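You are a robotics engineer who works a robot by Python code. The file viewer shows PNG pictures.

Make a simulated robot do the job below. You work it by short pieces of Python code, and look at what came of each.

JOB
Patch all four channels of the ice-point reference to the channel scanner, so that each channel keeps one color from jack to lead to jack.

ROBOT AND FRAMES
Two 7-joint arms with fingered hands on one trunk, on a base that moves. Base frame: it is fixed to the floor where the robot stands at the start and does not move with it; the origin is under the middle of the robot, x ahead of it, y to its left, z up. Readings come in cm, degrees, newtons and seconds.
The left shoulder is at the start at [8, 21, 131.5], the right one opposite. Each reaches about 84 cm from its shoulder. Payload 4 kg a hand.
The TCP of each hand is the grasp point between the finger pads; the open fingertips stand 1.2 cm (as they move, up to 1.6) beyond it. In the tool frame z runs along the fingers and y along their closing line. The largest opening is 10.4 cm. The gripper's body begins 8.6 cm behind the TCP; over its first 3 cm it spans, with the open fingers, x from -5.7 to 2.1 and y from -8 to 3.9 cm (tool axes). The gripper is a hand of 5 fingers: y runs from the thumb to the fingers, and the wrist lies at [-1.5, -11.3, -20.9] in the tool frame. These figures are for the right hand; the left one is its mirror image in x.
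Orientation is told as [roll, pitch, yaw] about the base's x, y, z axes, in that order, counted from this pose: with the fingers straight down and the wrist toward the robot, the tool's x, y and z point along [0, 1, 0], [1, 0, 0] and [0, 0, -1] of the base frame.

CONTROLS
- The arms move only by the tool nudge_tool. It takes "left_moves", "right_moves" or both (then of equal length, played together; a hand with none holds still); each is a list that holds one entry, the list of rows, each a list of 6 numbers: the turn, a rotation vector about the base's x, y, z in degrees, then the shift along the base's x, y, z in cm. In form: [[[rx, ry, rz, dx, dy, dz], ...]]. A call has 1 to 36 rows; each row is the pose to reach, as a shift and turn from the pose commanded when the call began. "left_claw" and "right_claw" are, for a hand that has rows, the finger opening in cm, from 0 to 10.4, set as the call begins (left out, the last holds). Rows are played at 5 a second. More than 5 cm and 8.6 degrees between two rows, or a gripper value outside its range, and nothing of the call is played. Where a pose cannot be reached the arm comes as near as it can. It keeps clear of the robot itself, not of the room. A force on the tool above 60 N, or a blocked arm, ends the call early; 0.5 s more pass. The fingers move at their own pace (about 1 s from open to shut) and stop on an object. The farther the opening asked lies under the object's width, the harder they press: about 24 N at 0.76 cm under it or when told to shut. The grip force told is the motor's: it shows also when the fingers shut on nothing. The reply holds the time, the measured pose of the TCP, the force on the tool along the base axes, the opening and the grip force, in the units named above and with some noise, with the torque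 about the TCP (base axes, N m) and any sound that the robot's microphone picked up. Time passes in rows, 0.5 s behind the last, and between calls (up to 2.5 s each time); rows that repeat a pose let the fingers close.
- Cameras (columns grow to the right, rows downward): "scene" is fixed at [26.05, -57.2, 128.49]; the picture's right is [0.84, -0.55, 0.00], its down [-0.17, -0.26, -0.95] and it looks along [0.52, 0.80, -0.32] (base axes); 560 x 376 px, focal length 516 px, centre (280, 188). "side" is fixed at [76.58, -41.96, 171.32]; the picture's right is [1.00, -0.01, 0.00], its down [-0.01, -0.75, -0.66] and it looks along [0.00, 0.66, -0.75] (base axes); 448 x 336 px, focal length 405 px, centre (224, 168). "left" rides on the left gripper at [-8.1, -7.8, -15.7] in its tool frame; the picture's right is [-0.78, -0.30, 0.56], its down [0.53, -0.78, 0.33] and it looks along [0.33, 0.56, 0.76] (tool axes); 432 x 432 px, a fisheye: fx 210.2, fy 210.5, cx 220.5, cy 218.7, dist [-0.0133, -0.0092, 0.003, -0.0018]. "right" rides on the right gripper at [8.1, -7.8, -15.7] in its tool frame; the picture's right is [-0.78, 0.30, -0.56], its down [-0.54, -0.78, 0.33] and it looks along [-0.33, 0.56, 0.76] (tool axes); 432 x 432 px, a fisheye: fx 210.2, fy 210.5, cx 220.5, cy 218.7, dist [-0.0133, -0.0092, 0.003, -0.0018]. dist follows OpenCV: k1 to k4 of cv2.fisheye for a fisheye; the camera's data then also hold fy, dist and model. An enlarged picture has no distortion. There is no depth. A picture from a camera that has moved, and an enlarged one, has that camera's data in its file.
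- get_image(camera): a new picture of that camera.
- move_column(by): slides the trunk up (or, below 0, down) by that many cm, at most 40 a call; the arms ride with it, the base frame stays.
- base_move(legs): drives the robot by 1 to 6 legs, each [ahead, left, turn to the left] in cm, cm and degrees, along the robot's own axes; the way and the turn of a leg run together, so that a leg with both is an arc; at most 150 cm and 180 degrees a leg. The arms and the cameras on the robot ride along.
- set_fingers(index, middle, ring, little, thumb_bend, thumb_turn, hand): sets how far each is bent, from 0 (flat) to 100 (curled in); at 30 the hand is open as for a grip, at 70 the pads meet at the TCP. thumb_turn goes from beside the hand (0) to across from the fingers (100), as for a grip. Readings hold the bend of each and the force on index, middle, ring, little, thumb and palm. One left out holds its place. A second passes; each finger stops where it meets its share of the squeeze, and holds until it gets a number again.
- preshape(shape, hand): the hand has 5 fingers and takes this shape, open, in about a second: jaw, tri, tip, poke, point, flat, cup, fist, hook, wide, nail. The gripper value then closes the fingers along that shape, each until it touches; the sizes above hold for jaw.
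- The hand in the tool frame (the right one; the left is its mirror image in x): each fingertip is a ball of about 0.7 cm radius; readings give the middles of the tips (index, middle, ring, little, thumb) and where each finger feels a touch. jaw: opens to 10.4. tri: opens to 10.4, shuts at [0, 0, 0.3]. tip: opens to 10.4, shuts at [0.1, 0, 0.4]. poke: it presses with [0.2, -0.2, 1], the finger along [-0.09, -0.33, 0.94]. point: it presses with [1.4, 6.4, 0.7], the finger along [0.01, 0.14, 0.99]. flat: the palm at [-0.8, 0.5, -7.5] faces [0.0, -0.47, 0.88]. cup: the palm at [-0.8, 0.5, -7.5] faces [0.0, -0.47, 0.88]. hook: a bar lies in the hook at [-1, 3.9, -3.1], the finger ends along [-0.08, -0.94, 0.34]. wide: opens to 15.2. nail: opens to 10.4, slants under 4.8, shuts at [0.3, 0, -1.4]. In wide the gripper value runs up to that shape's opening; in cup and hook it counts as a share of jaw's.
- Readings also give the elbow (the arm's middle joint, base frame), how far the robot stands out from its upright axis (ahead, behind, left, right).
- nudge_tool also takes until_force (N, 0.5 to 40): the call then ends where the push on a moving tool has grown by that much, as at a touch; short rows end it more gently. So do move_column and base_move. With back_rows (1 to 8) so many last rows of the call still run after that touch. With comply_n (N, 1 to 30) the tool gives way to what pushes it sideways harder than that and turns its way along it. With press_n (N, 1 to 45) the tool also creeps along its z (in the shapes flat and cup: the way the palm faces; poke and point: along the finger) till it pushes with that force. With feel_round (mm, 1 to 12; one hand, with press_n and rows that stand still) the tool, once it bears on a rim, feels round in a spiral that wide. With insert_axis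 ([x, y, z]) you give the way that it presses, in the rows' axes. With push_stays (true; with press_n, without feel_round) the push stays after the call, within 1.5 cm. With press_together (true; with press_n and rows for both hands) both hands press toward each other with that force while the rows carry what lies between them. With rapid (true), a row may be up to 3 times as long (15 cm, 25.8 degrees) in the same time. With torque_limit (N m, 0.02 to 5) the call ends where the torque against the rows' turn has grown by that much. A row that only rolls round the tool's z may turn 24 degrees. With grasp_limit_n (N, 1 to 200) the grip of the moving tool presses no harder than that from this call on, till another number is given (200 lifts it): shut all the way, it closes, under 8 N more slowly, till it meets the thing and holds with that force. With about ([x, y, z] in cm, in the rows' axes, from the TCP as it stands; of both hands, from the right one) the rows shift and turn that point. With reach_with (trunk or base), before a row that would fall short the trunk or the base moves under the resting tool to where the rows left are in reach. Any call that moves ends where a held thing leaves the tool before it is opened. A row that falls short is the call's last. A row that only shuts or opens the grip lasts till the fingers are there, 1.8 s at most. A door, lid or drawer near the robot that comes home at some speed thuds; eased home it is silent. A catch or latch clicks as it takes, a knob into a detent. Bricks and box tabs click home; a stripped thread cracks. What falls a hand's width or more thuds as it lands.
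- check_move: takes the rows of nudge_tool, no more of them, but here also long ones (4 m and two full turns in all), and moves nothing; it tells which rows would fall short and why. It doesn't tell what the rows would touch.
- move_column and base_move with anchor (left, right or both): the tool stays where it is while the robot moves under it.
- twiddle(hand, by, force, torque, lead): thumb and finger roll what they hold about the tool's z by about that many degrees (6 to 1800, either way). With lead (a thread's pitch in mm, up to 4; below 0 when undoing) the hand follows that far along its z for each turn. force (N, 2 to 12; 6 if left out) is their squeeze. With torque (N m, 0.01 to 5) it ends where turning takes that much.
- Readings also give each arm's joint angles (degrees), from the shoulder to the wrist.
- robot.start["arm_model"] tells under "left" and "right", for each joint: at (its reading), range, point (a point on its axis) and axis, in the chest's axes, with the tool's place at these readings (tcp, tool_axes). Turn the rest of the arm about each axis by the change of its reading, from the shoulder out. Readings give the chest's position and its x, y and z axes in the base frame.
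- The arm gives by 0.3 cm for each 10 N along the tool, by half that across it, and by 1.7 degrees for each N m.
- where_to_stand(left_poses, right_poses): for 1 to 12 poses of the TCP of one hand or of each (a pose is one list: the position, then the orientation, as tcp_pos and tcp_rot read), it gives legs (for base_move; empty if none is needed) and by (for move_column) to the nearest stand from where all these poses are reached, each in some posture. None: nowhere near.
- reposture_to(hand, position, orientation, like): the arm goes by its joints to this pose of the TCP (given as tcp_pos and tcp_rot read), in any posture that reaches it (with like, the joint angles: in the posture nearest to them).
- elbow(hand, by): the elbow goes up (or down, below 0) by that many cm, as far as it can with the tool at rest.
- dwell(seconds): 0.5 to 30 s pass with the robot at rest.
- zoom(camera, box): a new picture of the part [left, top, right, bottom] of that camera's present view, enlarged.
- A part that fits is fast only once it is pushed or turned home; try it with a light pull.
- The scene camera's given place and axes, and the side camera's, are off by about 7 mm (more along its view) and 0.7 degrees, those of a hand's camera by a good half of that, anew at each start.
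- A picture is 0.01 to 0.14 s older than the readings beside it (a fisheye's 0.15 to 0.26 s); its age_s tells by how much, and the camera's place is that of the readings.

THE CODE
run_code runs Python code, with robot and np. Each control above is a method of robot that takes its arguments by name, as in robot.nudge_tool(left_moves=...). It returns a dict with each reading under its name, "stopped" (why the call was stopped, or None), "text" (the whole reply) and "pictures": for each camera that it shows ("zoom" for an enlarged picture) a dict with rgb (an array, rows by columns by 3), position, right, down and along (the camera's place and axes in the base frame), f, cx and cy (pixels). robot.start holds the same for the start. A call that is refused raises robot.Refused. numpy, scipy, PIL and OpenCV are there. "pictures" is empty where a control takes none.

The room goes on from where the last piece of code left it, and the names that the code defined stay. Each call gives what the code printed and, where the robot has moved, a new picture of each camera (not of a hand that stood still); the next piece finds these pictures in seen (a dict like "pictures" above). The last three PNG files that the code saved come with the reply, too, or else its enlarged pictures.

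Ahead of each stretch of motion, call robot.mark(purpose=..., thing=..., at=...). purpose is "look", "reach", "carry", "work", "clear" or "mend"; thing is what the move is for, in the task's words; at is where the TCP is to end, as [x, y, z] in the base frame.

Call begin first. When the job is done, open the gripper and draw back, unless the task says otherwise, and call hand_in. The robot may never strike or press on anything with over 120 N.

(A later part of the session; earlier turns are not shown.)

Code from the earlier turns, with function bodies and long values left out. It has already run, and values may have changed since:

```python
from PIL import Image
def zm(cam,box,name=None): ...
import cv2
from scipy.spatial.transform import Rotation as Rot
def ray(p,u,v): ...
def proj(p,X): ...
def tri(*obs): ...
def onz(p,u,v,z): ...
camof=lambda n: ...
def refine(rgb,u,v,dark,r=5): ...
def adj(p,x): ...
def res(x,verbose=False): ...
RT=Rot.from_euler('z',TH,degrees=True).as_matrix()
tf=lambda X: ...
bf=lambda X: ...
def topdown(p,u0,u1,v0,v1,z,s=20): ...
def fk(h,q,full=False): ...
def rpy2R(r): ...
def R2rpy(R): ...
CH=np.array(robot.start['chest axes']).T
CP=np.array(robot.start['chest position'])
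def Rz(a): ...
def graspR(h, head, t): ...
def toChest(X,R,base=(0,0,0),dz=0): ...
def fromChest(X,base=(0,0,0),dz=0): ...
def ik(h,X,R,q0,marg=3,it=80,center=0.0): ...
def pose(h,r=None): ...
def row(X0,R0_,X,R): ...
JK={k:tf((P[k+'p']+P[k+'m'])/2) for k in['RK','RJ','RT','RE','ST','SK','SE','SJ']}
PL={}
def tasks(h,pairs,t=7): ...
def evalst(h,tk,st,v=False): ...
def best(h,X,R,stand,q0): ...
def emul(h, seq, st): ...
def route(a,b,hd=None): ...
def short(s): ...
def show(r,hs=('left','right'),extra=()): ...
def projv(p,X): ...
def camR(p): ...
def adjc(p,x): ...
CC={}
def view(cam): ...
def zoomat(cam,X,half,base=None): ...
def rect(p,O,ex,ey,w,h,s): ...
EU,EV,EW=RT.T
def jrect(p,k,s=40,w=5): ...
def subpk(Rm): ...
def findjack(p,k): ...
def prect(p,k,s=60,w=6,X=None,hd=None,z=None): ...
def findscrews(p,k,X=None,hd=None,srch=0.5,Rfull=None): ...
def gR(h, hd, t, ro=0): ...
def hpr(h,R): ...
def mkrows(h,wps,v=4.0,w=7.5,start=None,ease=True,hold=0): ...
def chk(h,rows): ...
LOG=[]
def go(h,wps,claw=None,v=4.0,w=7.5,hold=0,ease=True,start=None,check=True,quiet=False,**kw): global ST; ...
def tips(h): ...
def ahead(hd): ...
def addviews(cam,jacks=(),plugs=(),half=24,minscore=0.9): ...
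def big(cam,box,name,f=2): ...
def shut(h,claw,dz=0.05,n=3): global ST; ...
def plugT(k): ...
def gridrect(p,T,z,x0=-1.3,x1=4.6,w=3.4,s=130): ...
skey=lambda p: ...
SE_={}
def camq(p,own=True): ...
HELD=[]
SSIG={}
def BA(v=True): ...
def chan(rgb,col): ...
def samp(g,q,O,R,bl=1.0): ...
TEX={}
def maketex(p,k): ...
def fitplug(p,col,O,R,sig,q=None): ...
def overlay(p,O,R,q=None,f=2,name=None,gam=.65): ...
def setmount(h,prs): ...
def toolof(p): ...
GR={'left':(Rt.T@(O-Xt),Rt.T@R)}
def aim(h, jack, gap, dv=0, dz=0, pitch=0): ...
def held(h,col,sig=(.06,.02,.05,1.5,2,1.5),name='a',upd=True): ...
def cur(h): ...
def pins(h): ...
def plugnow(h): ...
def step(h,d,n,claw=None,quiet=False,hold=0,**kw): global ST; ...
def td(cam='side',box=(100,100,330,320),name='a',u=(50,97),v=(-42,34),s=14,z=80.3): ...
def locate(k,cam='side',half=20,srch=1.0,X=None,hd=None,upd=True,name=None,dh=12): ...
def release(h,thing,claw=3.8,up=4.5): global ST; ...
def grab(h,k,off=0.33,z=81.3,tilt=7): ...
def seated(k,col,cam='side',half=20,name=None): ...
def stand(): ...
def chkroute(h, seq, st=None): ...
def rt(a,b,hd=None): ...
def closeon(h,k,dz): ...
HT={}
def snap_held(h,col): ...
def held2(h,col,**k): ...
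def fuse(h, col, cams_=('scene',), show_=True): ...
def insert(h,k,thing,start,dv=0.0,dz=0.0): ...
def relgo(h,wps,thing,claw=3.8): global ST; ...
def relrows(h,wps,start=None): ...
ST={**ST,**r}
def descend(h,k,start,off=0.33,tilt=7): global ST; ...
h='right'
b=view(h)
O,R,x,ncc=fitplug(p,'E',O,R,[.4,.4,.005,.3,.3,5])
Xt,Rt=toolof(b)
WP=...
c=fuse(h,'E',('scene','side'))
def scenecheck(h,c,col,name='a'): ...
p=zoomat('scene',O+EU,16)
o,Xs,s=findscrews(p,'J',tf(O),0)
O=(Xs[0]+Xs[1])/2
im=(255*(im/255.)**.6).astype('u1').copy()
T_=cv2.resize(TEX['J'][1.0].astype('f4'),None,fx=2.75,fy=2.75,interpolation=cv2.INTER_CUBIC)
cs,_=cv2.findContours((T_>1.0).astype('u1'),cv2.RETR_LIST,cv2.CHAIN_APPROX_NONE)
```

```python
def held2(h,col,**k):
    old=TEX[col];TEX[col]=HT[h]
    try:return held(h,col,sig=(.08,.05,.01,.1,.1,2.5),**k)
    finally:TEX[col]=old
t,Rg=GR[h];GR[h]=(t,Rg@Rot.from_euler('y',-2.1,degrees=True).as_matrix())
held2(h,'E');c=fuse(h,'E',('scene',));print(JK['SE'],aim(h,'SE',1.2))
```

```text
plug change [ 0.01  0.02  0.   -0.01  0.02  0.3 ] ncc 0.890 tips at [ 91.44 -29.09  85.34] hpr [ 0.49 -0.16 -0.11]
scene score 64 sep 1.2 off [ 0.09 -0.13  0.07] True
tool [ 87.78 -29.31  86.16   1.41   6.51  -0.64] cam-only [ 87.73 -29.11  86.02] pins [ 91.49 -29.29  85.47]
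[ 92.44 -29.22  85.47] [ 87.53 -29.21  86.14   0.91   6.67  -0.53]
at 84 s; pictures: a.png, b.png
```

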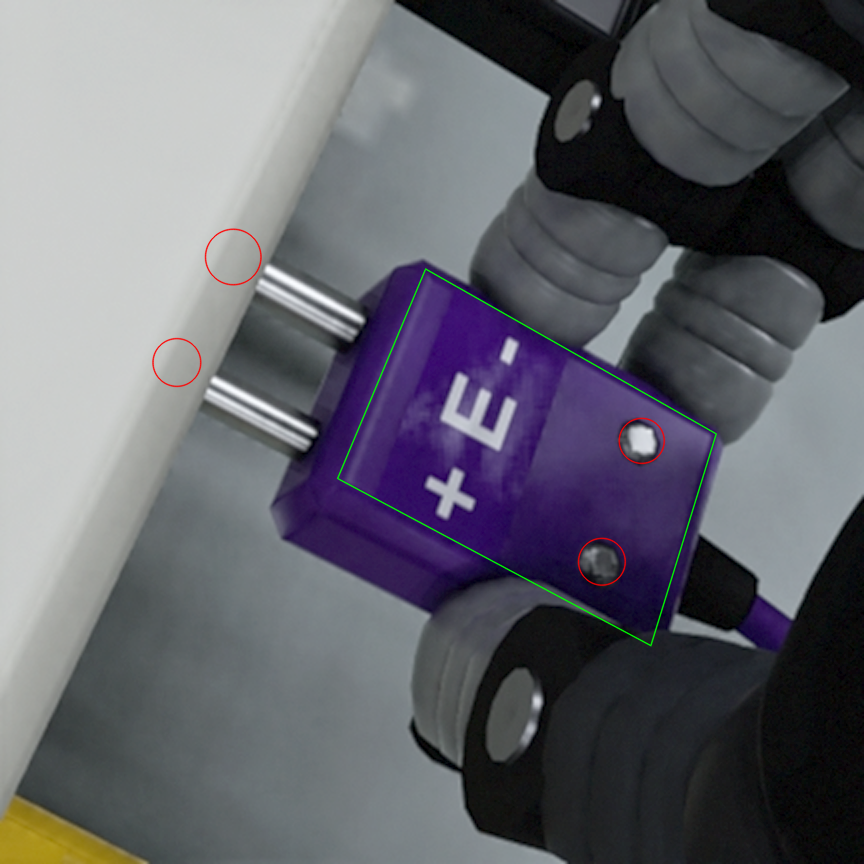

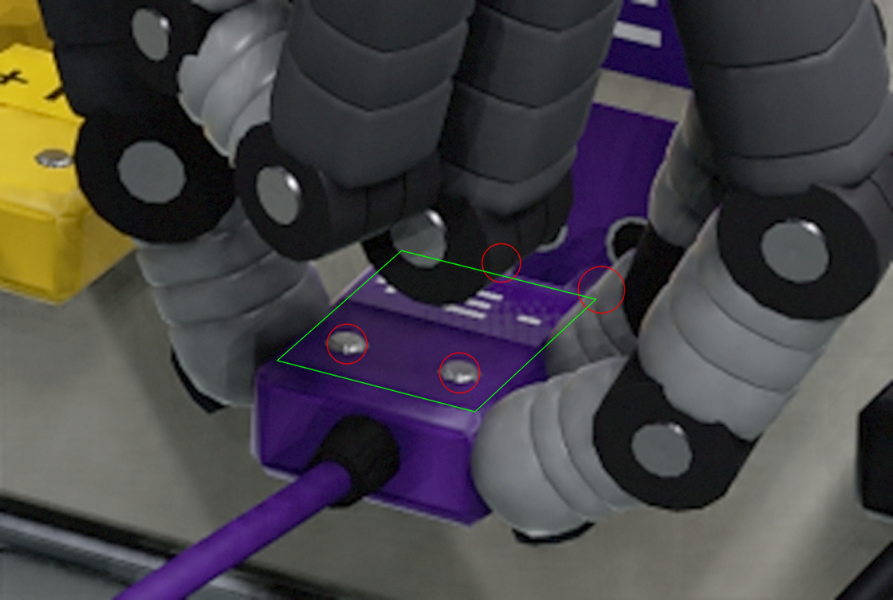

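```python
r=insert(h,'SE','purple lead, plug into the channel scanner',c,dv=-0.03,dz=0.04)
O,R=plugnow(h);q=zoomat('scene',O+R@[1.5,0,0],24);overlay(q,bf(JK['SE']+[-2.58,0,.63]),RT,name='b',f=2);
td()
```

```text
8 rows
t 86.0 stopped: None
right tcp(table) [ 89.13 -29.09  86.  ] head 0.6 tilt 6.3 roll 0.5 F(table) [-4.62 -0.    0.6 ] T [-0.02 -0.02  0.04] w 1.87 gf 23.4
   q [9.9, 47.9, 48.7, 53.2, -65.3, -66.7, 68.3] ff [11.5, 11.0, 0.0, 0.1, 22.4, 0.0]
right joints allow a turn about the tool's z of [40.0, -150.0]
pins - jack [0.54 0.05 0.  ]
t 87.8 stopped: None
right tcp(table) [ 90.14 -29.34  86.09] head 0.0 tilt 6.0 roll 0.5 F(table) [-18.33  -0.4    2.4 ] T [ 0.02  0.02 -0.12] w 1.88 gf 23.6
   q [12.0, 50.1, 47.5, 48.1, -67.3, -66.6, 71.3] ff [10.8, 12.6, 0.0, 0.0, 23.8, 0.0]
right joints allow a turn about the tool's z of [30.0, -150.0]
pins - jack [ 1.49 -0.19 -0.07]
at 88 s; pictures: scene, right, side, b.png, a.png
```

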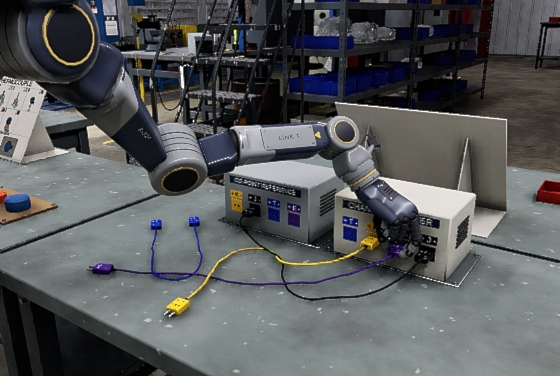

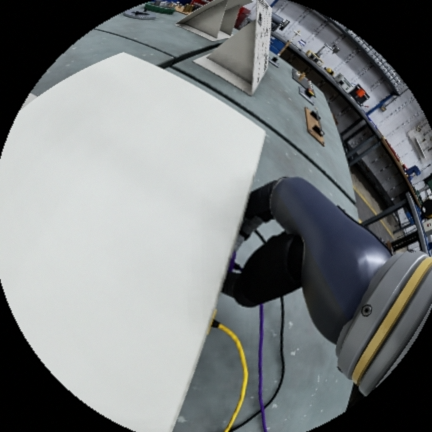

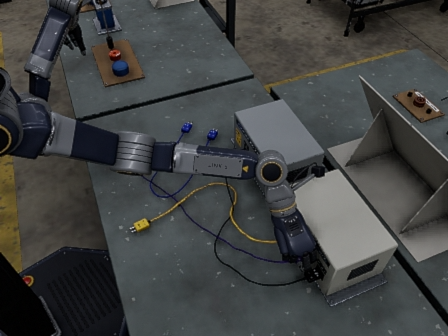

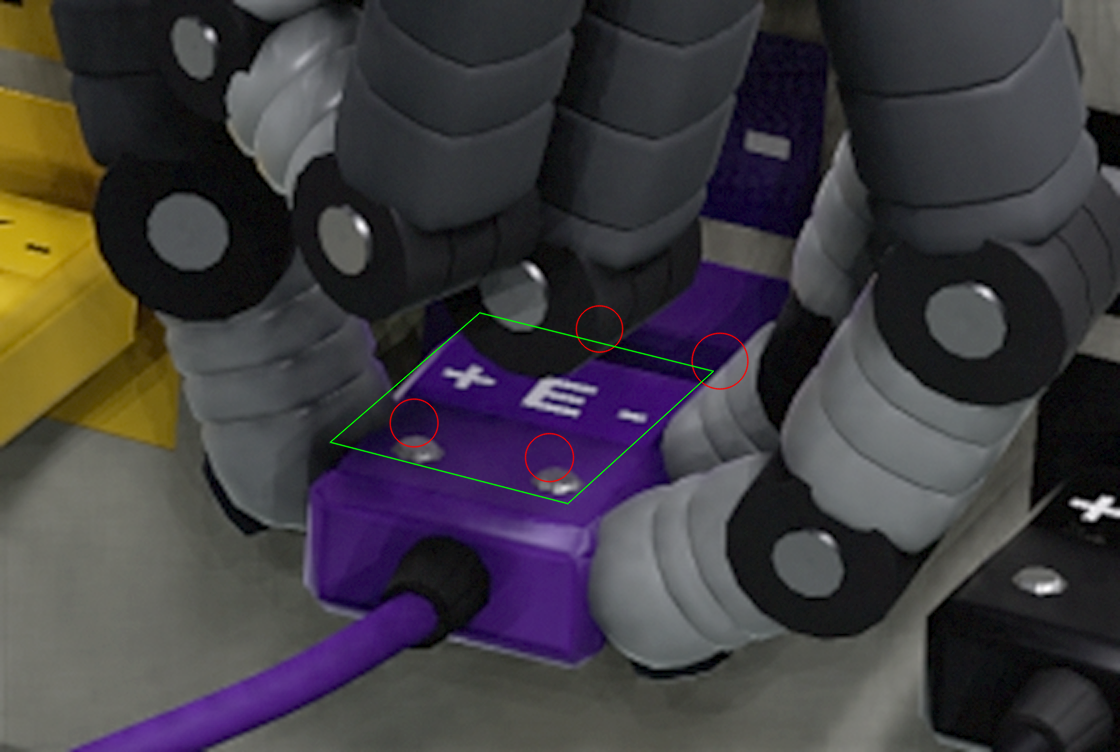

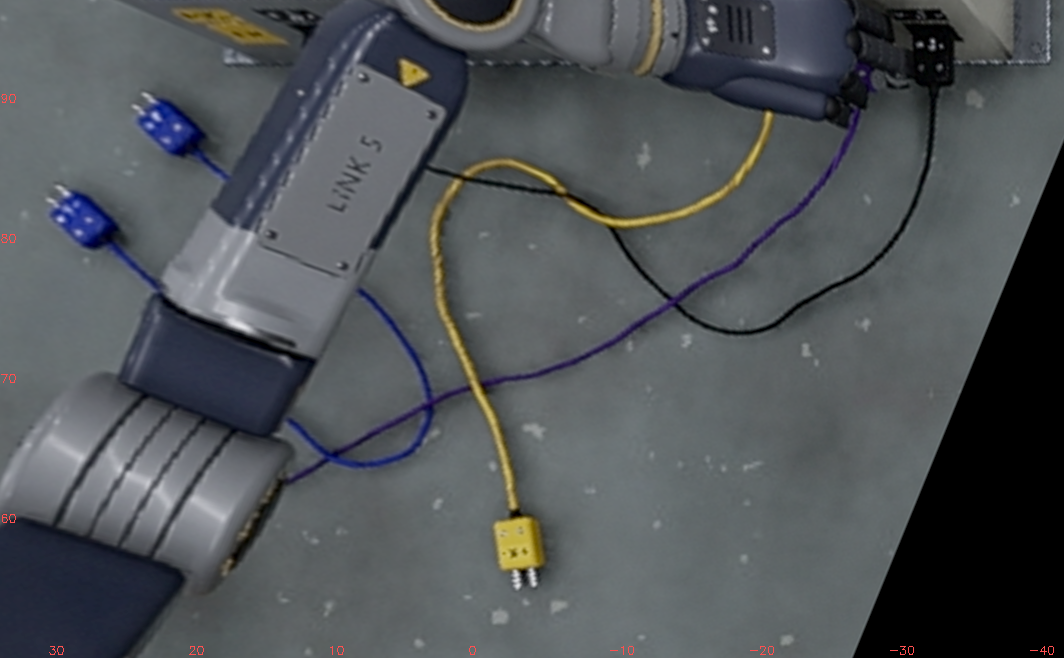

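```python
print(r['right_touch'],r['right_fingertips'],cur(h))
O=bf(JK['SE']+[-2.58,0,.63])
q1=zoomat('side',O,14);im1=overlay(q1,O,RT,name='a',f=2)
q2=zoomat('right',O,36);im2=overlay(q2,O,RT,name='c',f=2)
q3=zoomat('scene',O+EU,16);im3=overlay(q3,O,RT,name='b',f=2)
```

```text
[[0.89, 1.17, 0.33], [-0.91, 1.33, 0.44], None, None, [-0.23, -1.37, 0.21]] [[0.84, 1.63, 0.29], [-0.89, 1.69, 0.46], [-2.56, -0.39, -6.64], [-3.77, -0.49, -7.08], [-0.28, -1.65, 0.18]] [ 90.23 -29.34  86.1    0.05   6.17  -0.81]
at 88 s; pictures: a.png, c.png, b.png
```

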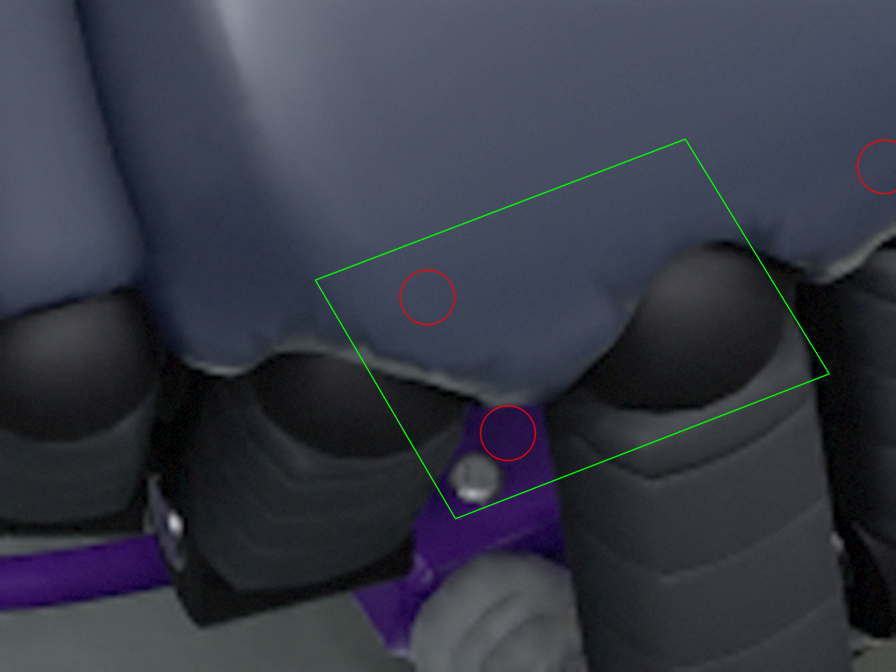

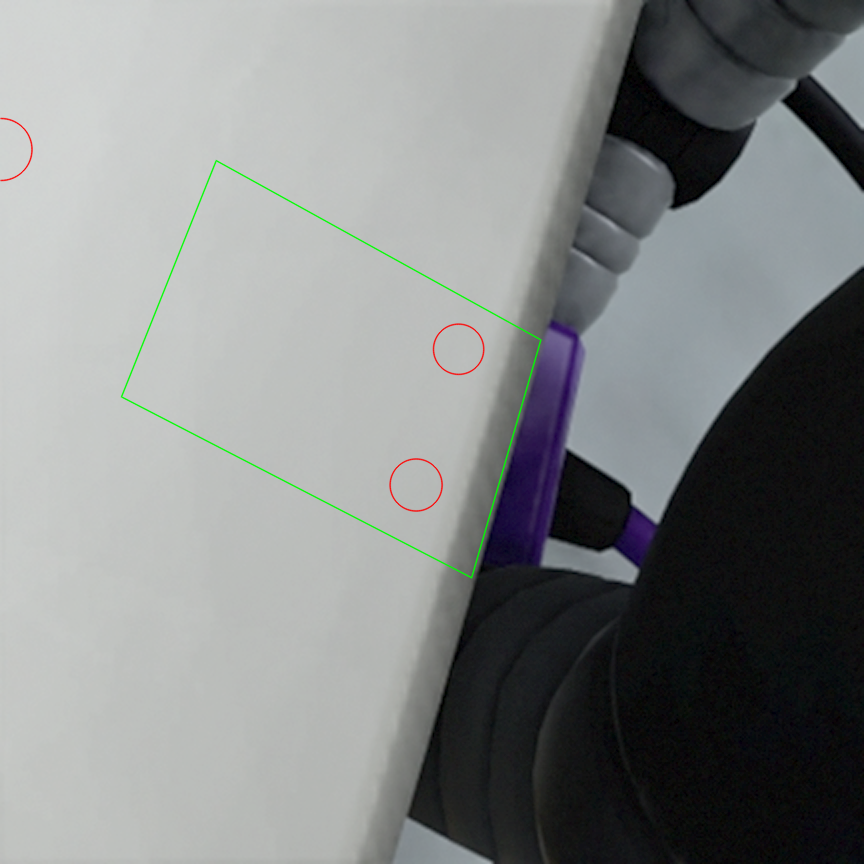

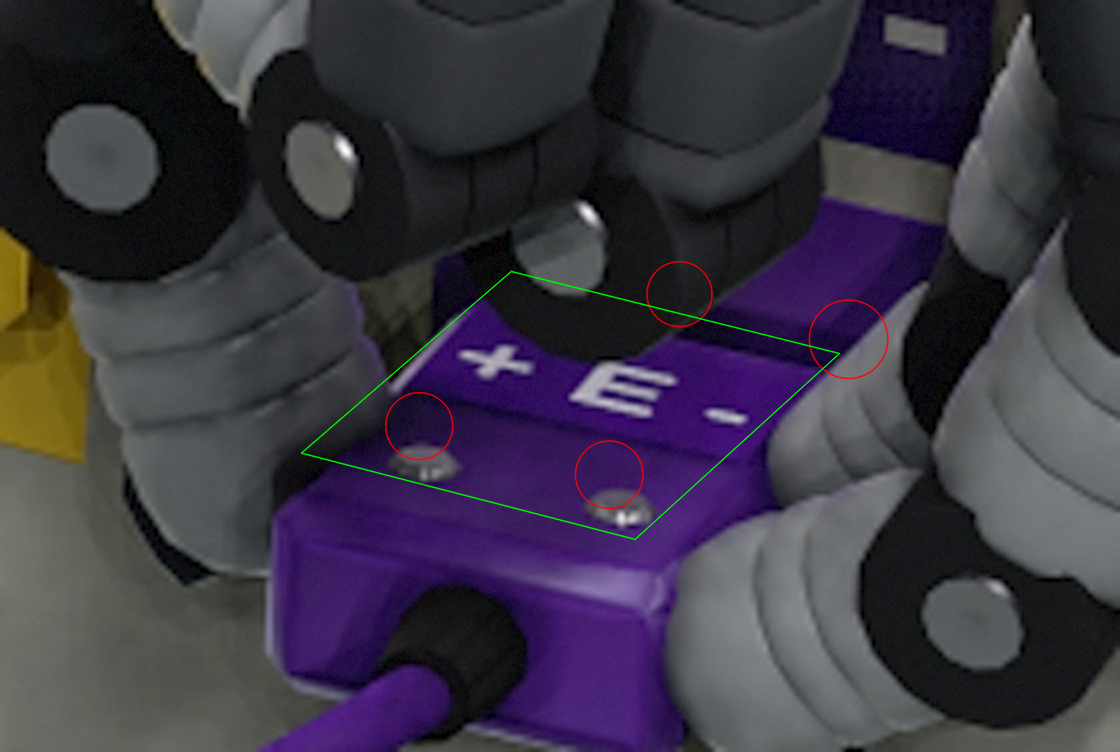

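```python
X,e=tri((adjc(q1,CC['side']),475/2,478/2),(adjc(q3,CC['scene']),619/2,508/2));print(tf(X)-JK['SE']-[-2.58,-.6,.63],e)
for k,col in(('SJ','J'),):
    O=bf(JK[k]+[-2.58,0,.63]);ps=[zoomat(cm,O,14) for cm in('side','scene')];oo=[findscrews(p_,col,tf(O),0)[0] for p_ in ps]
    print(k,[tf(tri(*[(adjc(p_,CC[p_['cam']]),*o[i]) for p_,o in zip(ps,oo)])[0])-tf(O) for i in(0,1)])
for r_ in LOG[-2:]:print(r_['text'][:0],r_['right_ft_force'],r_['right_torque'],r_['right_tcp_pos'])
```

```text
[-0.4  -0.23  0.  ] [0.0, 0.0]
SJ [array([-0.05,  0.57,  0.03]), array([-0.04, -0.63,  0.02])]
 [-4.3, -1.7, 0.6] [-0.01, -0.03, 0.04] [93.59, 5.65, 86.0]
 [-16.9, -7.1, 2.4] [0.01, 0.03, -0.12] [94.62, 5.79, 86.09]
at 88 s; pictures: 568_zoom.png, 570_zoom.png
```

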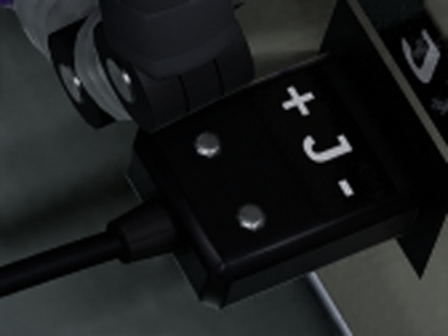

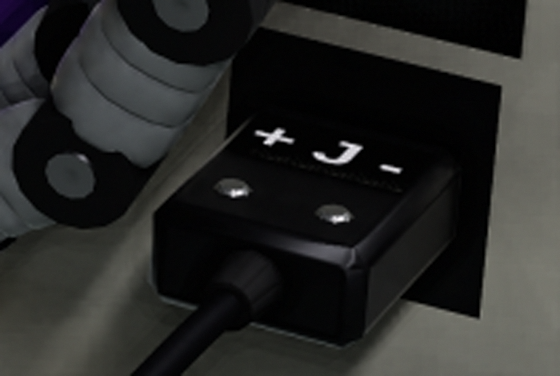

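```python
robot.mark(purpose='work',thing='purple lead, plug into the channel scanner',at=list(bf(cur(h)[:3]+[.4,.2,0])))
rows=[[0,0,yw]+[float(x) for x in bf([du,dv,0])] for yw,du,dv in[(-1.2,0,.1),(-2.4,0,.2),(-3,.1,.22),(-3,.25,.22),(-3,.4,.22)]]
r=robot.nudge_tool(right_moves=[rows],until_force=9);ST={**ST,**r};LOG.append(r);show(r,(h,))
O=bf(JK['SE']+[-2.62,0,.63]);q3=zoomat('scene',O+EU,16);im3=overlay(q3,O,RT,name='b',f=2)
```

```text
t 89.1 stopped: None
right tcp(table) [ 90.54 -29.25  86.07] head -3.1 tilt 5.8 roll 0.7 F(table) [-18.82  -1.39   3.4 ] T [ 0.01  0.09 -0.19] w 1.89 gf 24.0
   q [13.2, 52.0, 46.7, 44.2, -69.5, -68.3, 76.0] ff [11.3, 11.7, 0.0, 0.0, 22.8, 0.1]
right joints allow a turn about the tool's z of [30.0, -150.0]
heard snap
at 89 s; pictures: scene, right, side, b.png
```

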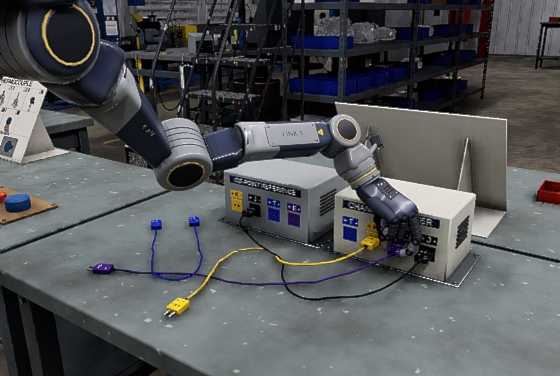

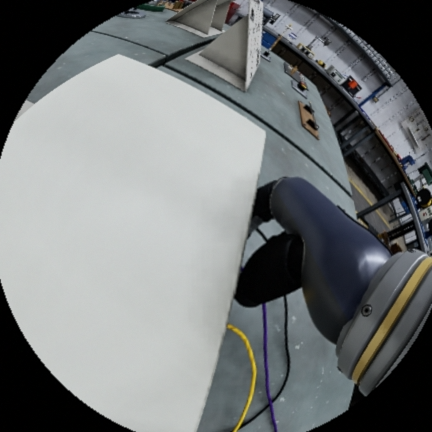

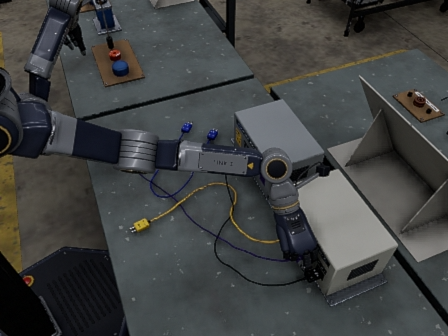

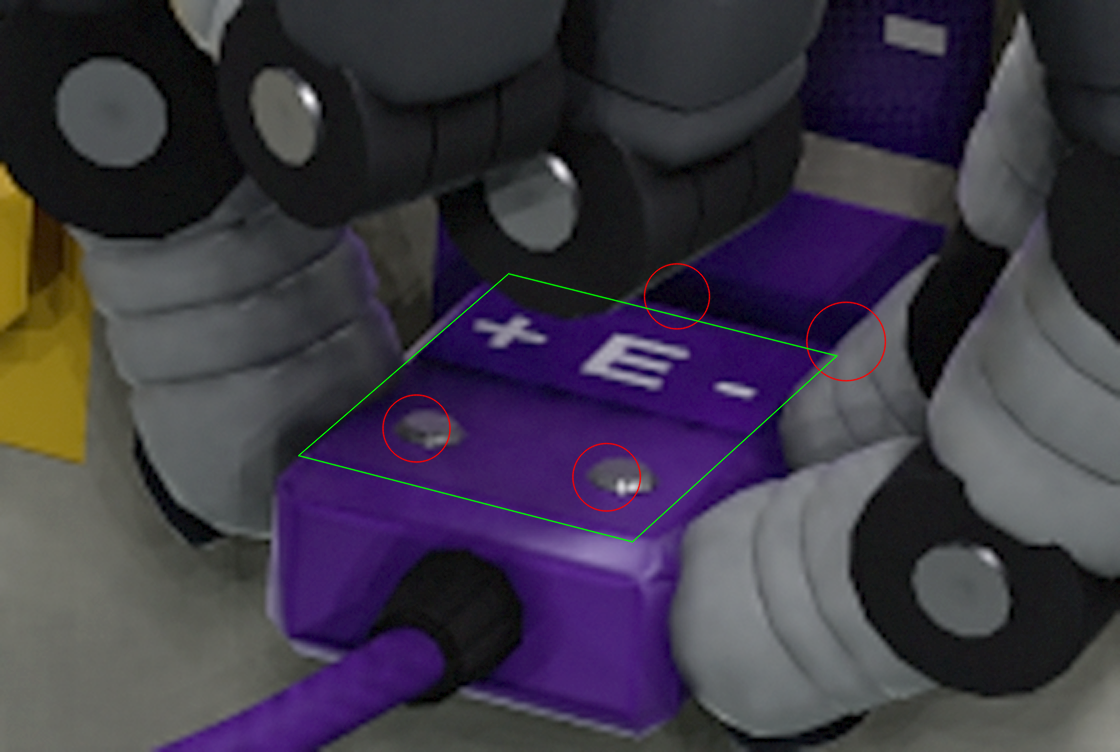

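```python
locate('Y1','side');PL['Y1']=(PL['Y1'][0],PL['Y1'][1]%360)
X,hd=PL['Y1'];G=X+0.33*ahead(hd);c=cur(h)
up=[c[0]-1.2,c[1],c[2]+4.5,0,7]
for mid in([[76,-16,92,70,7],[G[0]+2,G[1]-1,87,hd-12,7]],[[72,-10,92,90,7],[G[0]+2,G[1],87,hd-12,7]]):
    print(chkroute(h,[up]+mid+[[*G[:2],82.9,hd,7],[*G[:2],81.1,hd,7],[G[0]+1,G[1]+1,86,hd-10,7],[69,7,89,100,7],[80,11.5,88,20,7],[85,11.6,86.2,0,7],[91,11.6,86.1,-3,7],[89,11.6,91,0,7]]))
```

```text
Y1 side [58.96 -3.18 81.25] -171.5 ncc 0.95 moved [-0.1  -0.03  0.  ]
row 4, 5, 6, 7, 10 (row 4: joint 1, 6 at its end (1 is at the shoulder
row 4, 5, 6, 7, 10 (row 4: joint 1, 6 at its end (1 is at the shoulder
at 89 s; pictures: scene, side, 577_zoom.png
```

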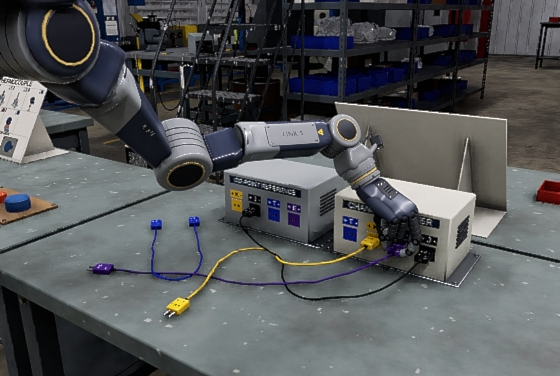

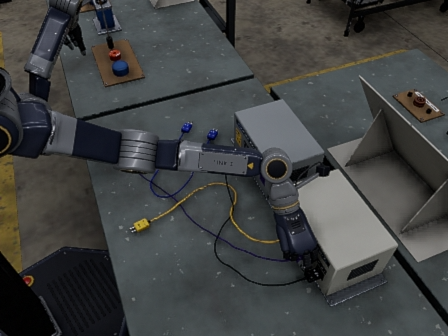

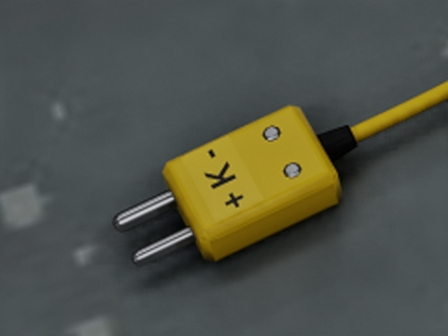

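```python
def short(s):return 'ok' if s.startswith('every') else s.split('short: ')[1][:125]
tail=[[*G[:2],82.9,hd,7],[*G[:2],81.1,hd,7],[G[0]+1,G[1]+1,86,hd-10,7],[69,7,89,100,7],[80,11.5,88,20,7],[85,11.6,86.2,0,7],[91,11.6,86.1,-3,7],[89,11.6,91,0,7]]
s0=stand()
mids={'direct':[[72,-10,92,90,7],[G[0]+2,G[1],87,hd-12,7]],'left':[[75,0,92,60,7],[68,10,90,125,7],[G[0]+2,G[1]+1,86,hd-10,7]],'far':[[78,-10,92,90,7],[72,-3,90,180,7],[G[0]+3,G[1],85,hd,7]],'low':[[75,-10,89,80,7],[G[0]+3,G[1],85,hd-20,7]]}
for n,m in mids.items():print(n,chkroute(h,[up]+m+tail))
for d in[(0,0,0,5),(0,0,0,10),(0,5,0,0),(-4,0,0,0),(0,0,-10,0),(0,0,10,0),(0,0,0,-5),(0,6,0,5)]:print(d,chkroute(h,[up]+mids['direct']+tail,s0+d))
def toChest(X,R,base=(0,0,0),dz=0):
    Rb=Rz(base[2]);X=Rb.T@(np.array(X)-[base[0],base[1],0]);R=Rb.T@R
    return CH.T@(X-CP-[0,0,dz]),CH.T@R
def fromChest(X,base=(0,0,0),dz=0):return Rz(base[2])@(CH@X+CP+[0,0,dz])+[base[0],base[1],0]
print(fromChest(fk(h,ST['right_joint angles'])[0],s0[:3],s0[3]),cur(h))
for Xp,hh in(([*G[:2],81.3],hd),([91,11.6,86.1],-3)):
    Xc,Rc=toChest(Xp,graspR(h,hh,7),s0[:3],s0[3])
    for j1,j3,j5 in[(-80,90,-30),(-45,60,-60),(-30,45,-60),(0,10,-30),(30,-20,0),(50,-50,30),(90,-90,60),(90,-20,30)]:
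        q,e=ik(h,Xc,Rc,[j1,20 if hh>0 else 50,j3,80,j5,-90,-80 if hh>0 else 100],marg=0,it=100);print(q.round(0),round(e,2),fromChest(fk(h,q,True)[2][3],s0[:3],s0[3]).round(0))
```

```text
direct row 4, 5, 6, 7, 10 (row 4: joint 1, 6 at its end (1 is at the shoulder); short by 1.5 cm and 119.0 degrees; another posture o
left row 4, 5, 6, 7, 8, 11 (row 4: joint 7 at its end (1 is at the shoulder); short by 2.9 cm and 61.0 degrees; another posture of
far row 8, 9, 11 (row 8: the arm would meet the robot's body; short by 2.9 cm and 59.0 degrees; another posture of the arm reache
low row 4, 5, 6, 7, 10 (row 4: joint 1, 6 at its end (1 is at the shoulder); short by 1.1 cm and 121.0 degrees; another posture o
(0, 0, 0, 5) row 4, 5, 6, 7, 10, 11 (row 4: joint 1, 6 at its end (1 is at the shoulder); short by 1.5 cm and 118.0 degrees; another postu
(0, 0, 0, 10) row 4, 5, 6, 7, 10, 11 (row 4: joint 1 at its end (1 is at the shoulder); short by 1.5 cm and 120.0 degrees; the last pose is
(0, 5, 0, 0) row 4, 5, 6, 7 (row 4: joint 1, 6 at its end (1 is at the shoulder); short by 1.5 cm and 122.0 degrees; another posture of th
(-4, 0, 0, 0) row 4, 5, 6, 7, 8, 9, 10, 11 (row 4: joint 1 at its end (1 is at the shoulder); short by 1.8 cm and 141.0 degrees; the last p
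(0, 0, -10, 0) row 3, 4, 5, 6, 7, 10, 11 (row 3: joint 7 at its end (1 is at the shoulder); short by 3.2 cm and 63.0 degrees; the last pose 
(0, 0, 10, 0) row 4, 5, 6 (row 4: the arm would meet the robot's body; short by 3.4 cm and 254.0 degrees; another posture of the arm reache
(0, 0, 0, -5) row 4 (row 4: joint 1, 6 at its end (1 is at the shoulder); short by 2.6 cm and 203.0 degrees; another posture of the arm rea
(0, 6, 0, 5) row 4, 5, 6, 7 (row 4: joint 1, 6 at its end (1 is at the shoulder); short by 1.5 cm and 118.0 degrees; another posture of th
[ 90.6  -29.41  86.04] [ 90.69 -29.19  86.15  -3.06   5.88  -0.6 ]
[-107.    2.  142.   98.   32. -115. -105.] 0.58 [36. -4. 97.]
[ -48.   -8.   76.   98.   43. -111.  -97.] 0.01 [35. -9. 97.]
[ -41.   -5.   70.   98.   40. -113.  -99.] 0.0 [35. -8. 97.]
[  -6.   -2.   38.   98.   35. -115. -102.] 0.02 [36. -6. 97.]
[  -6.   -2.   38.   98.   35. -115. -102.] 0.02 [36. -6. 97.]
[  -5.   -2.   38.   98.   35. -115. -102.] 0.02 [36. -6. 97.]
[ 107.   40. -111.   98.   75.  -83.  -80.] 0.01 [ 37. -26. 104.]
[  -5.   -2.   38.   98.   35. -115. -102.] 0.02 [36. -6. 97.]
[-15.  70.  49.   2. -82. -89. 131.] 0.19 [ 62.  10. 115.]
[-15.  70.  48.   2. -82. -89. 131.] 0.19 [ 62.  10. 115.]
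[-15.  70.  40.   2. -73. -89. 131.] 0.19 [ 62.  10. 115.]
[-14.  70.   7.   2. -40. -89. 132.] 0.19 [ 62.   8. 114.]
[-13.  70. -26.   2.  -8. -89. 132.] 0.19 [ 63.   7. 114.]
[-13.  70. -53.   2.  19. -89. 133.] 0.19 [ 64.   7. 115.]
[-13.  71. -79.   2.  45. -89. 133.] 0.19 [ 64.   6. 116.]
[-13.  70. -46.   2.  12. -89. 133.] 0.19 [ 63.   7. 115.]
at 89 s; pictures: scene, side
```

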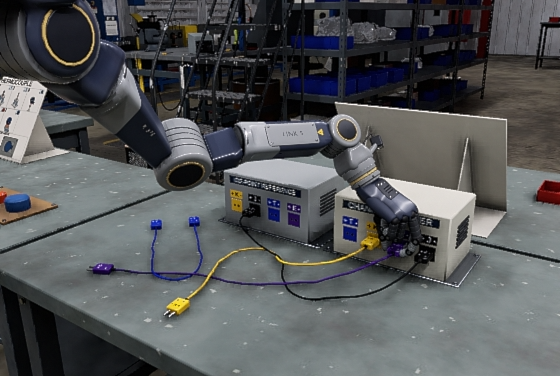

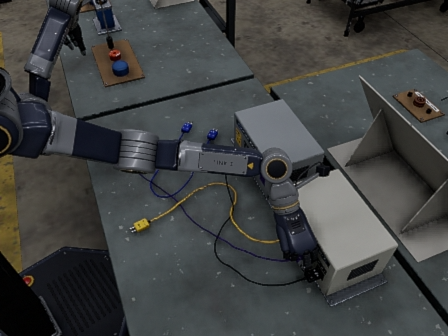

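```python
def unwrap(rows):
    prev=np.zeros(3);out=[]
    for r_ in rows:
        v=np.array(r_[:3]);n=np.linalg.norm(v)
        if n>1e-6:v=min([v,v*(1-360/n)],key=lambda w:np.linalg.norm(w-prev))
        prev=v;out.append([float(x) for x in v]+list(r_[3:]))
    return out
_mk=mkrows
def mkrows(*a,**k):return unwrap(_mk(*a,**k))
def chkroute(h,seq,st=None):
    c=cur(h);X0,R0_=bf(c[:3]),gR(h,*c[3:]);rows=[];s0=stand()
    for s in seq:
        s=np.array(s,float);X=s[:3].copy();hd=s[3]
        if st is not None:
            X=Rz(s0[2]-st[2])@(X-[st[0],st[1],st[3]])+[s0[0],s0[1],s0[3]];hd+=s0[2]-st[2]
        rows.append([float(x) for x in row(X0,R0_,bf(X),gR(h,hd,s[4]))])
    return short(robot.check_move(**{h+'_moves':[unwrap(rows)]})['text'].split('\n')[0])
for n,m in mids.items():print(n,chkroute(h,[up]+m+tail))
for d in[(0,0,5,0),(0,0,10,0),(0,4,0,0),(0,4,4,0),(0,0,0,-5),(0,0,0,-3),(1,3,0,0),(0,3,6,0)]:print(d,chkroute(h,[up]+mids['direct']+tail,s0+d))
```

```text
direct row 10 (row 10: joint 4 at its end (1 is at the shoulder); short by 0.6 cm and 0.0 degrees; another posture of the arm reache
left row 11 (row 11: joint 4 at its end (1 is at the shoulder); short by 0.6 cm and 0.0 degrees; another posture of the arm reache
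far row 11 (row 11: joint 4 at its end (1 is at the shoulder); short by 0.6 cm and 0.0 degrees; another posture of the arm reache
low row 10 (row 10: joint 4 at its end (1 is at the shoulder); short by 0.6 cm and 0.0 degrees; another posture of the arm reache
(0, 0, 5, 0) ok
(0, 0, 10, 0) ok
(0, 4, 0, 0) ok
(0, 4, 4, 0) ok
(0, 0, 0, -5) ok
(0, 0, 0, -3) ok
(1, 3, 0, 0) ok
(0, 3, 6, 0) ok
at 89 s; pictures: scene, side
```

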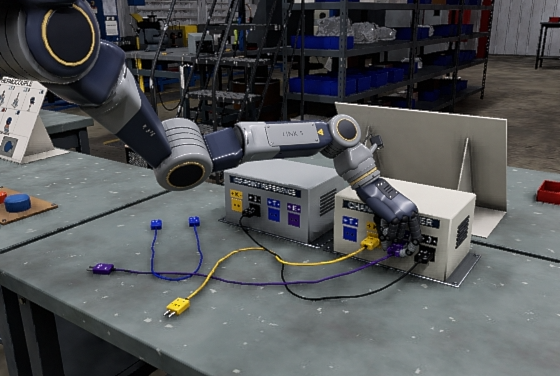

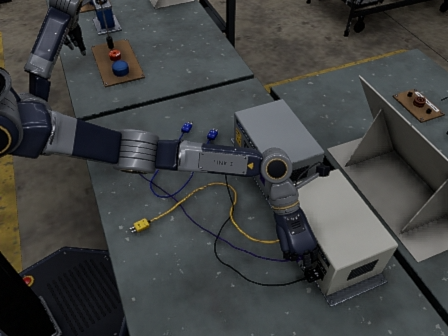

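```python
for d in[(0,0,7,0),(0,0,10,0),(0,3,5,0)]:
    st=s0+d
    print(d,chkroute(h,[up]+mids['direct']+tail+rt('T2','ST')+[[80,5,92,30,7]]+rt('T1','RT')+[[75,10,91,70,7]]+rt('E1','RE'),st))
    Xc,Rc=toChest([91,11.6,86.1],graspR(h,-3,7),st[:3],st[3]);print(ik(h,Xc,Rc,[-15,60,40,30,-70,-89,120])[0])
```

```text
(0, 0, 7, 0) ok
[-15.07  60.03  40.3   25.31 -70.45 -92.06 120.48]
(0, 0, 10, 0) ok
[-14.13  57.12  41.15  31.77 -70.12 -92.74 117.41]
(0, 3, 5, 0) ok
[-15.88  58.11  40.23  29.38 -70.12 -91.25 116.7 ]
at 89 s; pictures: scene, side
```

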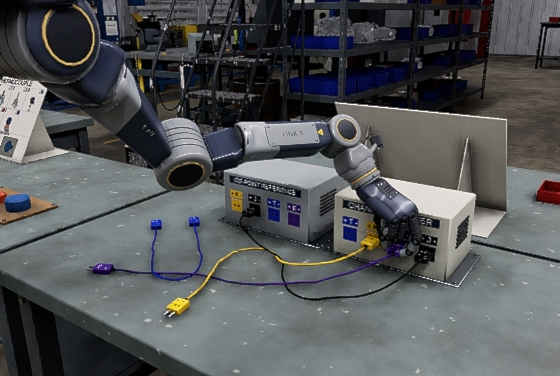

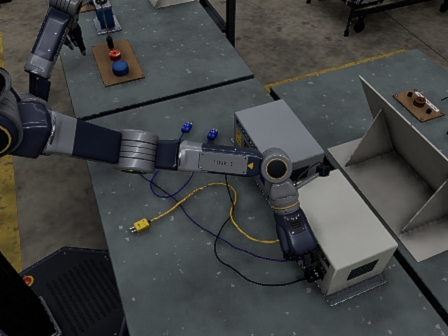

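```python
def relrows(h,wps,start=None):
    c=cur(h) if start is None else start
    D=[[-.5,0,0],[-.6,0,0],[-.65,0,.25],[-.85,0,1.3],[-1.1,0,3.0]]
    s1=c.copy();s1[:3]+=D[-1];R1=mkrows(h,wps,start=s1,w=8)
    return [[0,0,0]+[float(x) for x in bf(d)] for d in D]+[r_[:3]+[float(x) for x in np.array(r_[3:])+bf(D[-1])] for r_ in R1]
c=cur(h)
r=relgo(h,[[c[0]-4,c[1]+1,92,5,7],[72,-19,92.5,65,7]],'purple lead, plug in the channel scanner',claw=3.6)
if r and not r['stopped']:
    seated('SE','E','side',name='c')
    robot.mark(purpose='reach',thing='yellow lead, plug for the ice-point reference',at=list(bf([*G[:2],81.3])))
    r=robot.base_move(legs=[[0,0,9]]);ST={**ST,**r};print(r['stopped'],stand(),cur(h))
    locate('Y1','side');PL['Y1']=(PL['Y1'][0],PL['Y1'][1]%360);X,hd=PL['Y1'];G=X+0.33*ahead(hd)
    r=go(h,[[G[0]+2,G[1]-1,87,hd-14,7],[*G[:2],82.9,hd,7]],claw=4.0,w=8,hold=1);print(cur(h),G,r['right_elbow'])
    locate('Y1','right',40,upd=False,name='b')
```

```text
t 92.7 stopped: None
right tcp(table) [ 72.82 -18.84  92.51] head 65.7 tilt 7.6 roll 0.1 F(table) [0.18 1.   0.  ] T [-0.   -0.01  0.01] w 3.45 gf 0.2
   q [-10.6, 7.1, 59.9, 116.3, 5.9, -83.9, -6.0] ff [0.0, 0.1, 0.1, 0.0, 0.0, 0.0]
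right joints allow a turn about the tool's z of [210.0, -70.0]
SE side offset [ 0.04  0.05 -0.    0.01 -0.59  0.08] ncc 0.97
None [24.71 12.02 25.87 -5.1 ] [ 77.05 -10.73  92.5   74.6    7.62   0.01]
Y1 side [58.96 -3.18 81.25] -171.5 ncc 0.93 moved [-0.  0.  0.]
17 rows
t 100.5 stopped: None
right tcp(table) [58.44 -3.24 82.9 ] head -171.4 tilt 6.9 roll -0.2 F(table) [0.7  0.69 0.7 ] T [-0.    0.02  0.02] w 3.81 gf 0.0
   q [-16.9, 54.8, 119.8, 103.7, -49.8, -112.4, -172.7] ff [0.1, 0.0, 0.1, 0.1, 0.1, 0.0]
right joints allow a turn about the tool's z of [70.0, 0.0]
[  58.39   -3.15   83.02 -171.42    7.02   -0.12] [58.64 -3.23 81.25] [48.93, 35.11, 110.1]
Y1 right [59.07 -2.97 81.25] -171.3 ncc 0.97 moved [0.11 0.21 0.  ]
at 101 s; pictures: scene, right, left, side, c.png, b.png
```

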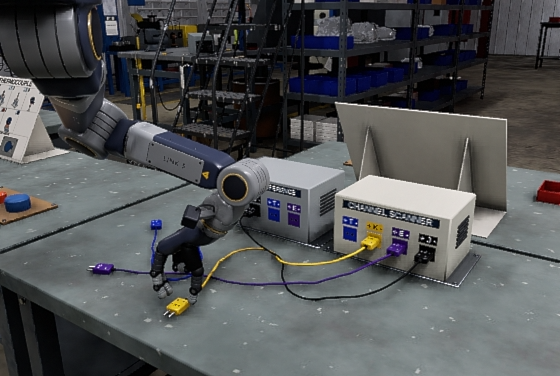

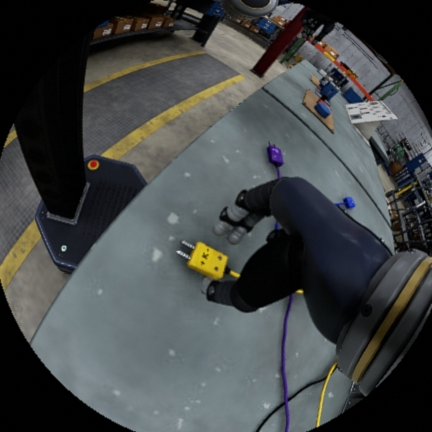

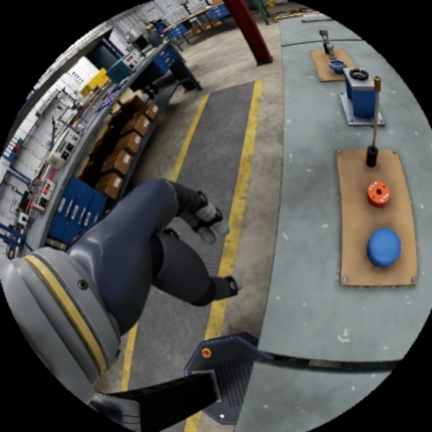

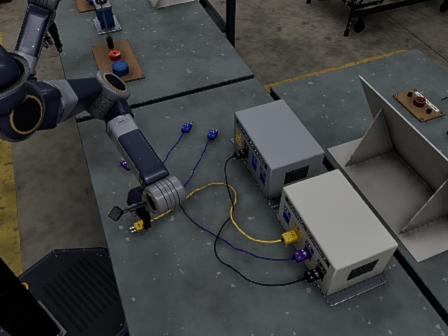

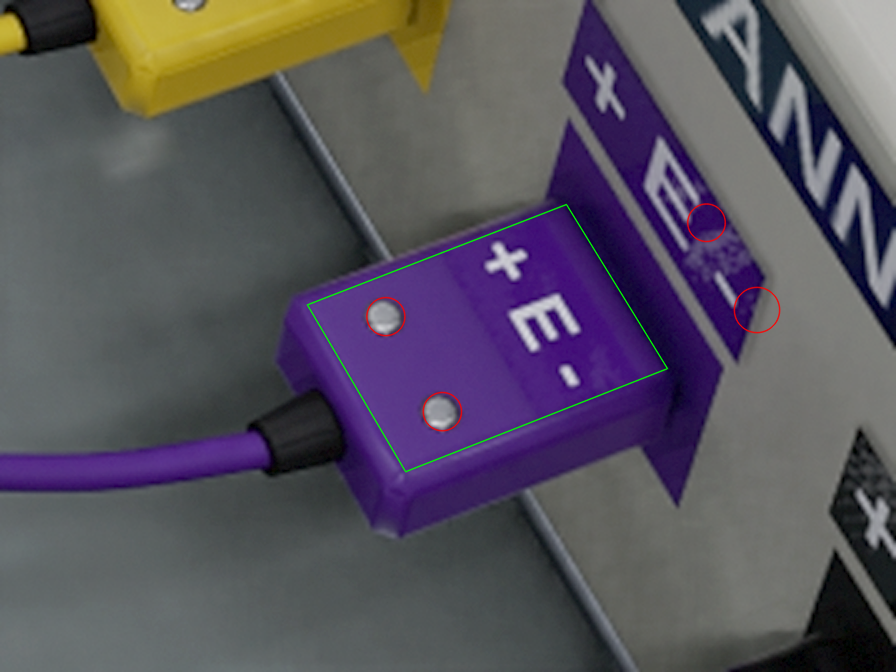

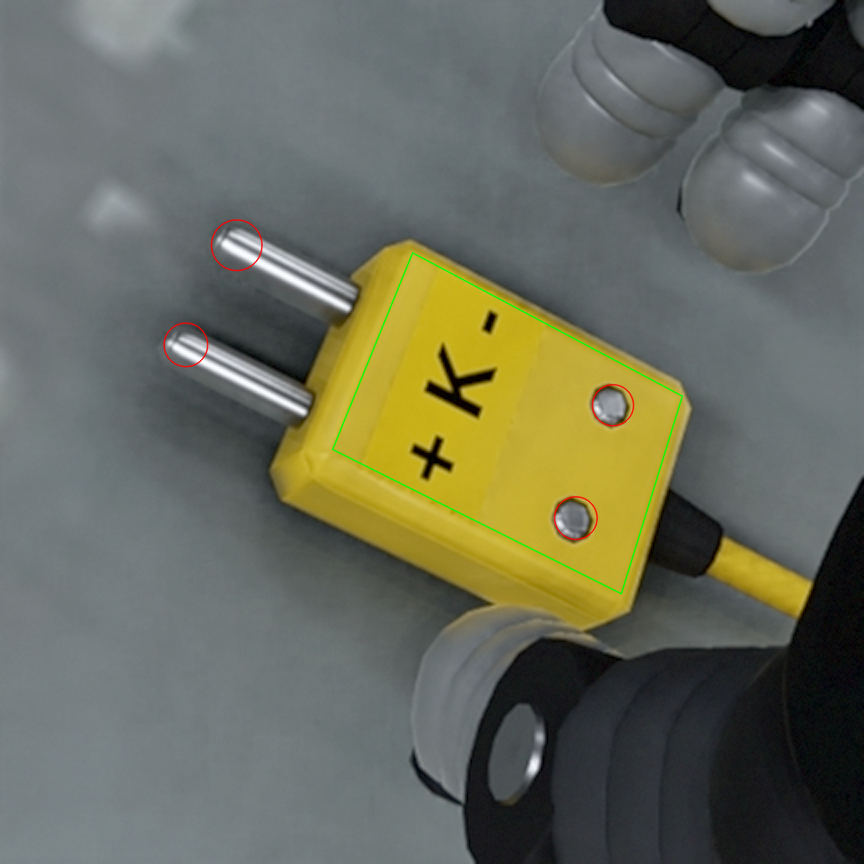

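```python
s=cur(h);s[:3]-=[.08,.16,.1];s[3]%=360
print(chk(h,mkrows(h,[[*G[:2],81.0,hd,7]],start=s)).split('\n')[0])
for mid in([[G[0]+1,G[1]+1,86,hd-10,7],[69,7,89,100,7],[80,11.5,88,20,7]],[[G[0]+2,G[1],86,hd-10,7],[70,3,89,100,7],[80,10.5,88,20,7]]):
    print(chkroute(h,[[*G[:2],81.1,hd,7]]+mid+[[85,11.6,86.2,0,7],[91,11.6,86.1,-3,7],[89,11.6,91,0,7]]))
```

```text
every row is in reach
ok
ok
at 101 s; pictures: scene, side
```

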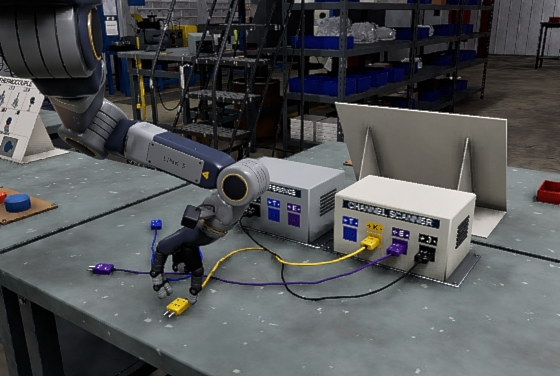

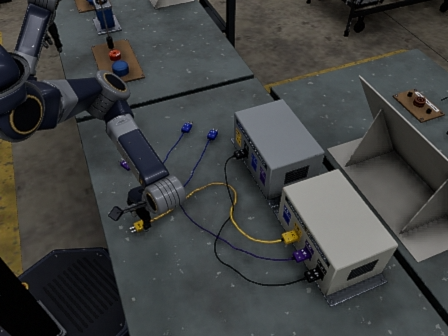

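```python
r=descend(h,'Y1',s,off=0.28)
closeon(h,'Y1',0.03);snap_held(h,'Y')
c=cur(h);c[3]%=360
WP=[[c[0]+1.5,c[1]+.5,86,c[3]-10,7],[69,6,89,100,7],[79,11,88.5,22,7],aim(h,'RK',4.0,dz=.2),aim(h,'RK',1.4)]
rows=mkrows(h,WP,v=3,w=8);print(len(rows),chk(h,rows).split('\n')[0]);print(np.array(rows)[[0,5,10,-3,-1]])
```

```text
stopped in row 8 (right hand): the force on the tool changed by as much as was asked; the commanded pose now lies on the row's line, as far along as the tool got [  58.96   -3.16   81.41 -171.36    7.04   -0.14] [0.1, 1.6, 0.0, 0.1, 0.0, 0.1] [None, [-1.25, 2.57, 1.23], None, None, None]
t 104.3 stopped: None
right tcp(table) [59.07 -3.22 81.28] head -171.4 tilt 7.0 roll 0.0 F(table) [-0.46 -0.36  0.  ] T [ 0.02  0.03 -0.04] w 1.71 gf 23.4
   q [-16.3, 53.7, 120.4, 100.4, -48.5, -110.3, -171.3] ff [11.8, 11.6, 0.0, 0.0, 23.5, 0.1]
right joints allow a turn about the tool's z of [60.0, -10.0]
[[0.73, 1.56, 0.43], [-0.74, 1.65, 0.35], [-2.42, -0.69, -6.22], [-3.55, -0.84, -6.89], [-0.13, -1.72, 0.29]]
[[0.86, 1.23, 0.38], [-0.79, 1.32, 0.32], None, None, [-0.08, -1.3, 0.33]]
plug [59.26 -3.16 81.25] [-0.3   0.02  0.    0.2   0.    3.24] ncc 0.936 in tool [-0.18  0.07  0.13]
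28 every row is in reach
[[   0.01    0.01   -1.87    0.25    0.18    1.07]
 [   0.04    0.01  -38.      3.12    4.82    6.54]
 [   0.04    0.    -76.71    5.     10.71    7.54]
 [   0.15   -0.3  -191.66   17.79   23.05    5.09]
 [   0.15   -0.3  -191.74   20.48   24.11    4.85]]
at 104 s; pictures: scene, right, side, a.png
```

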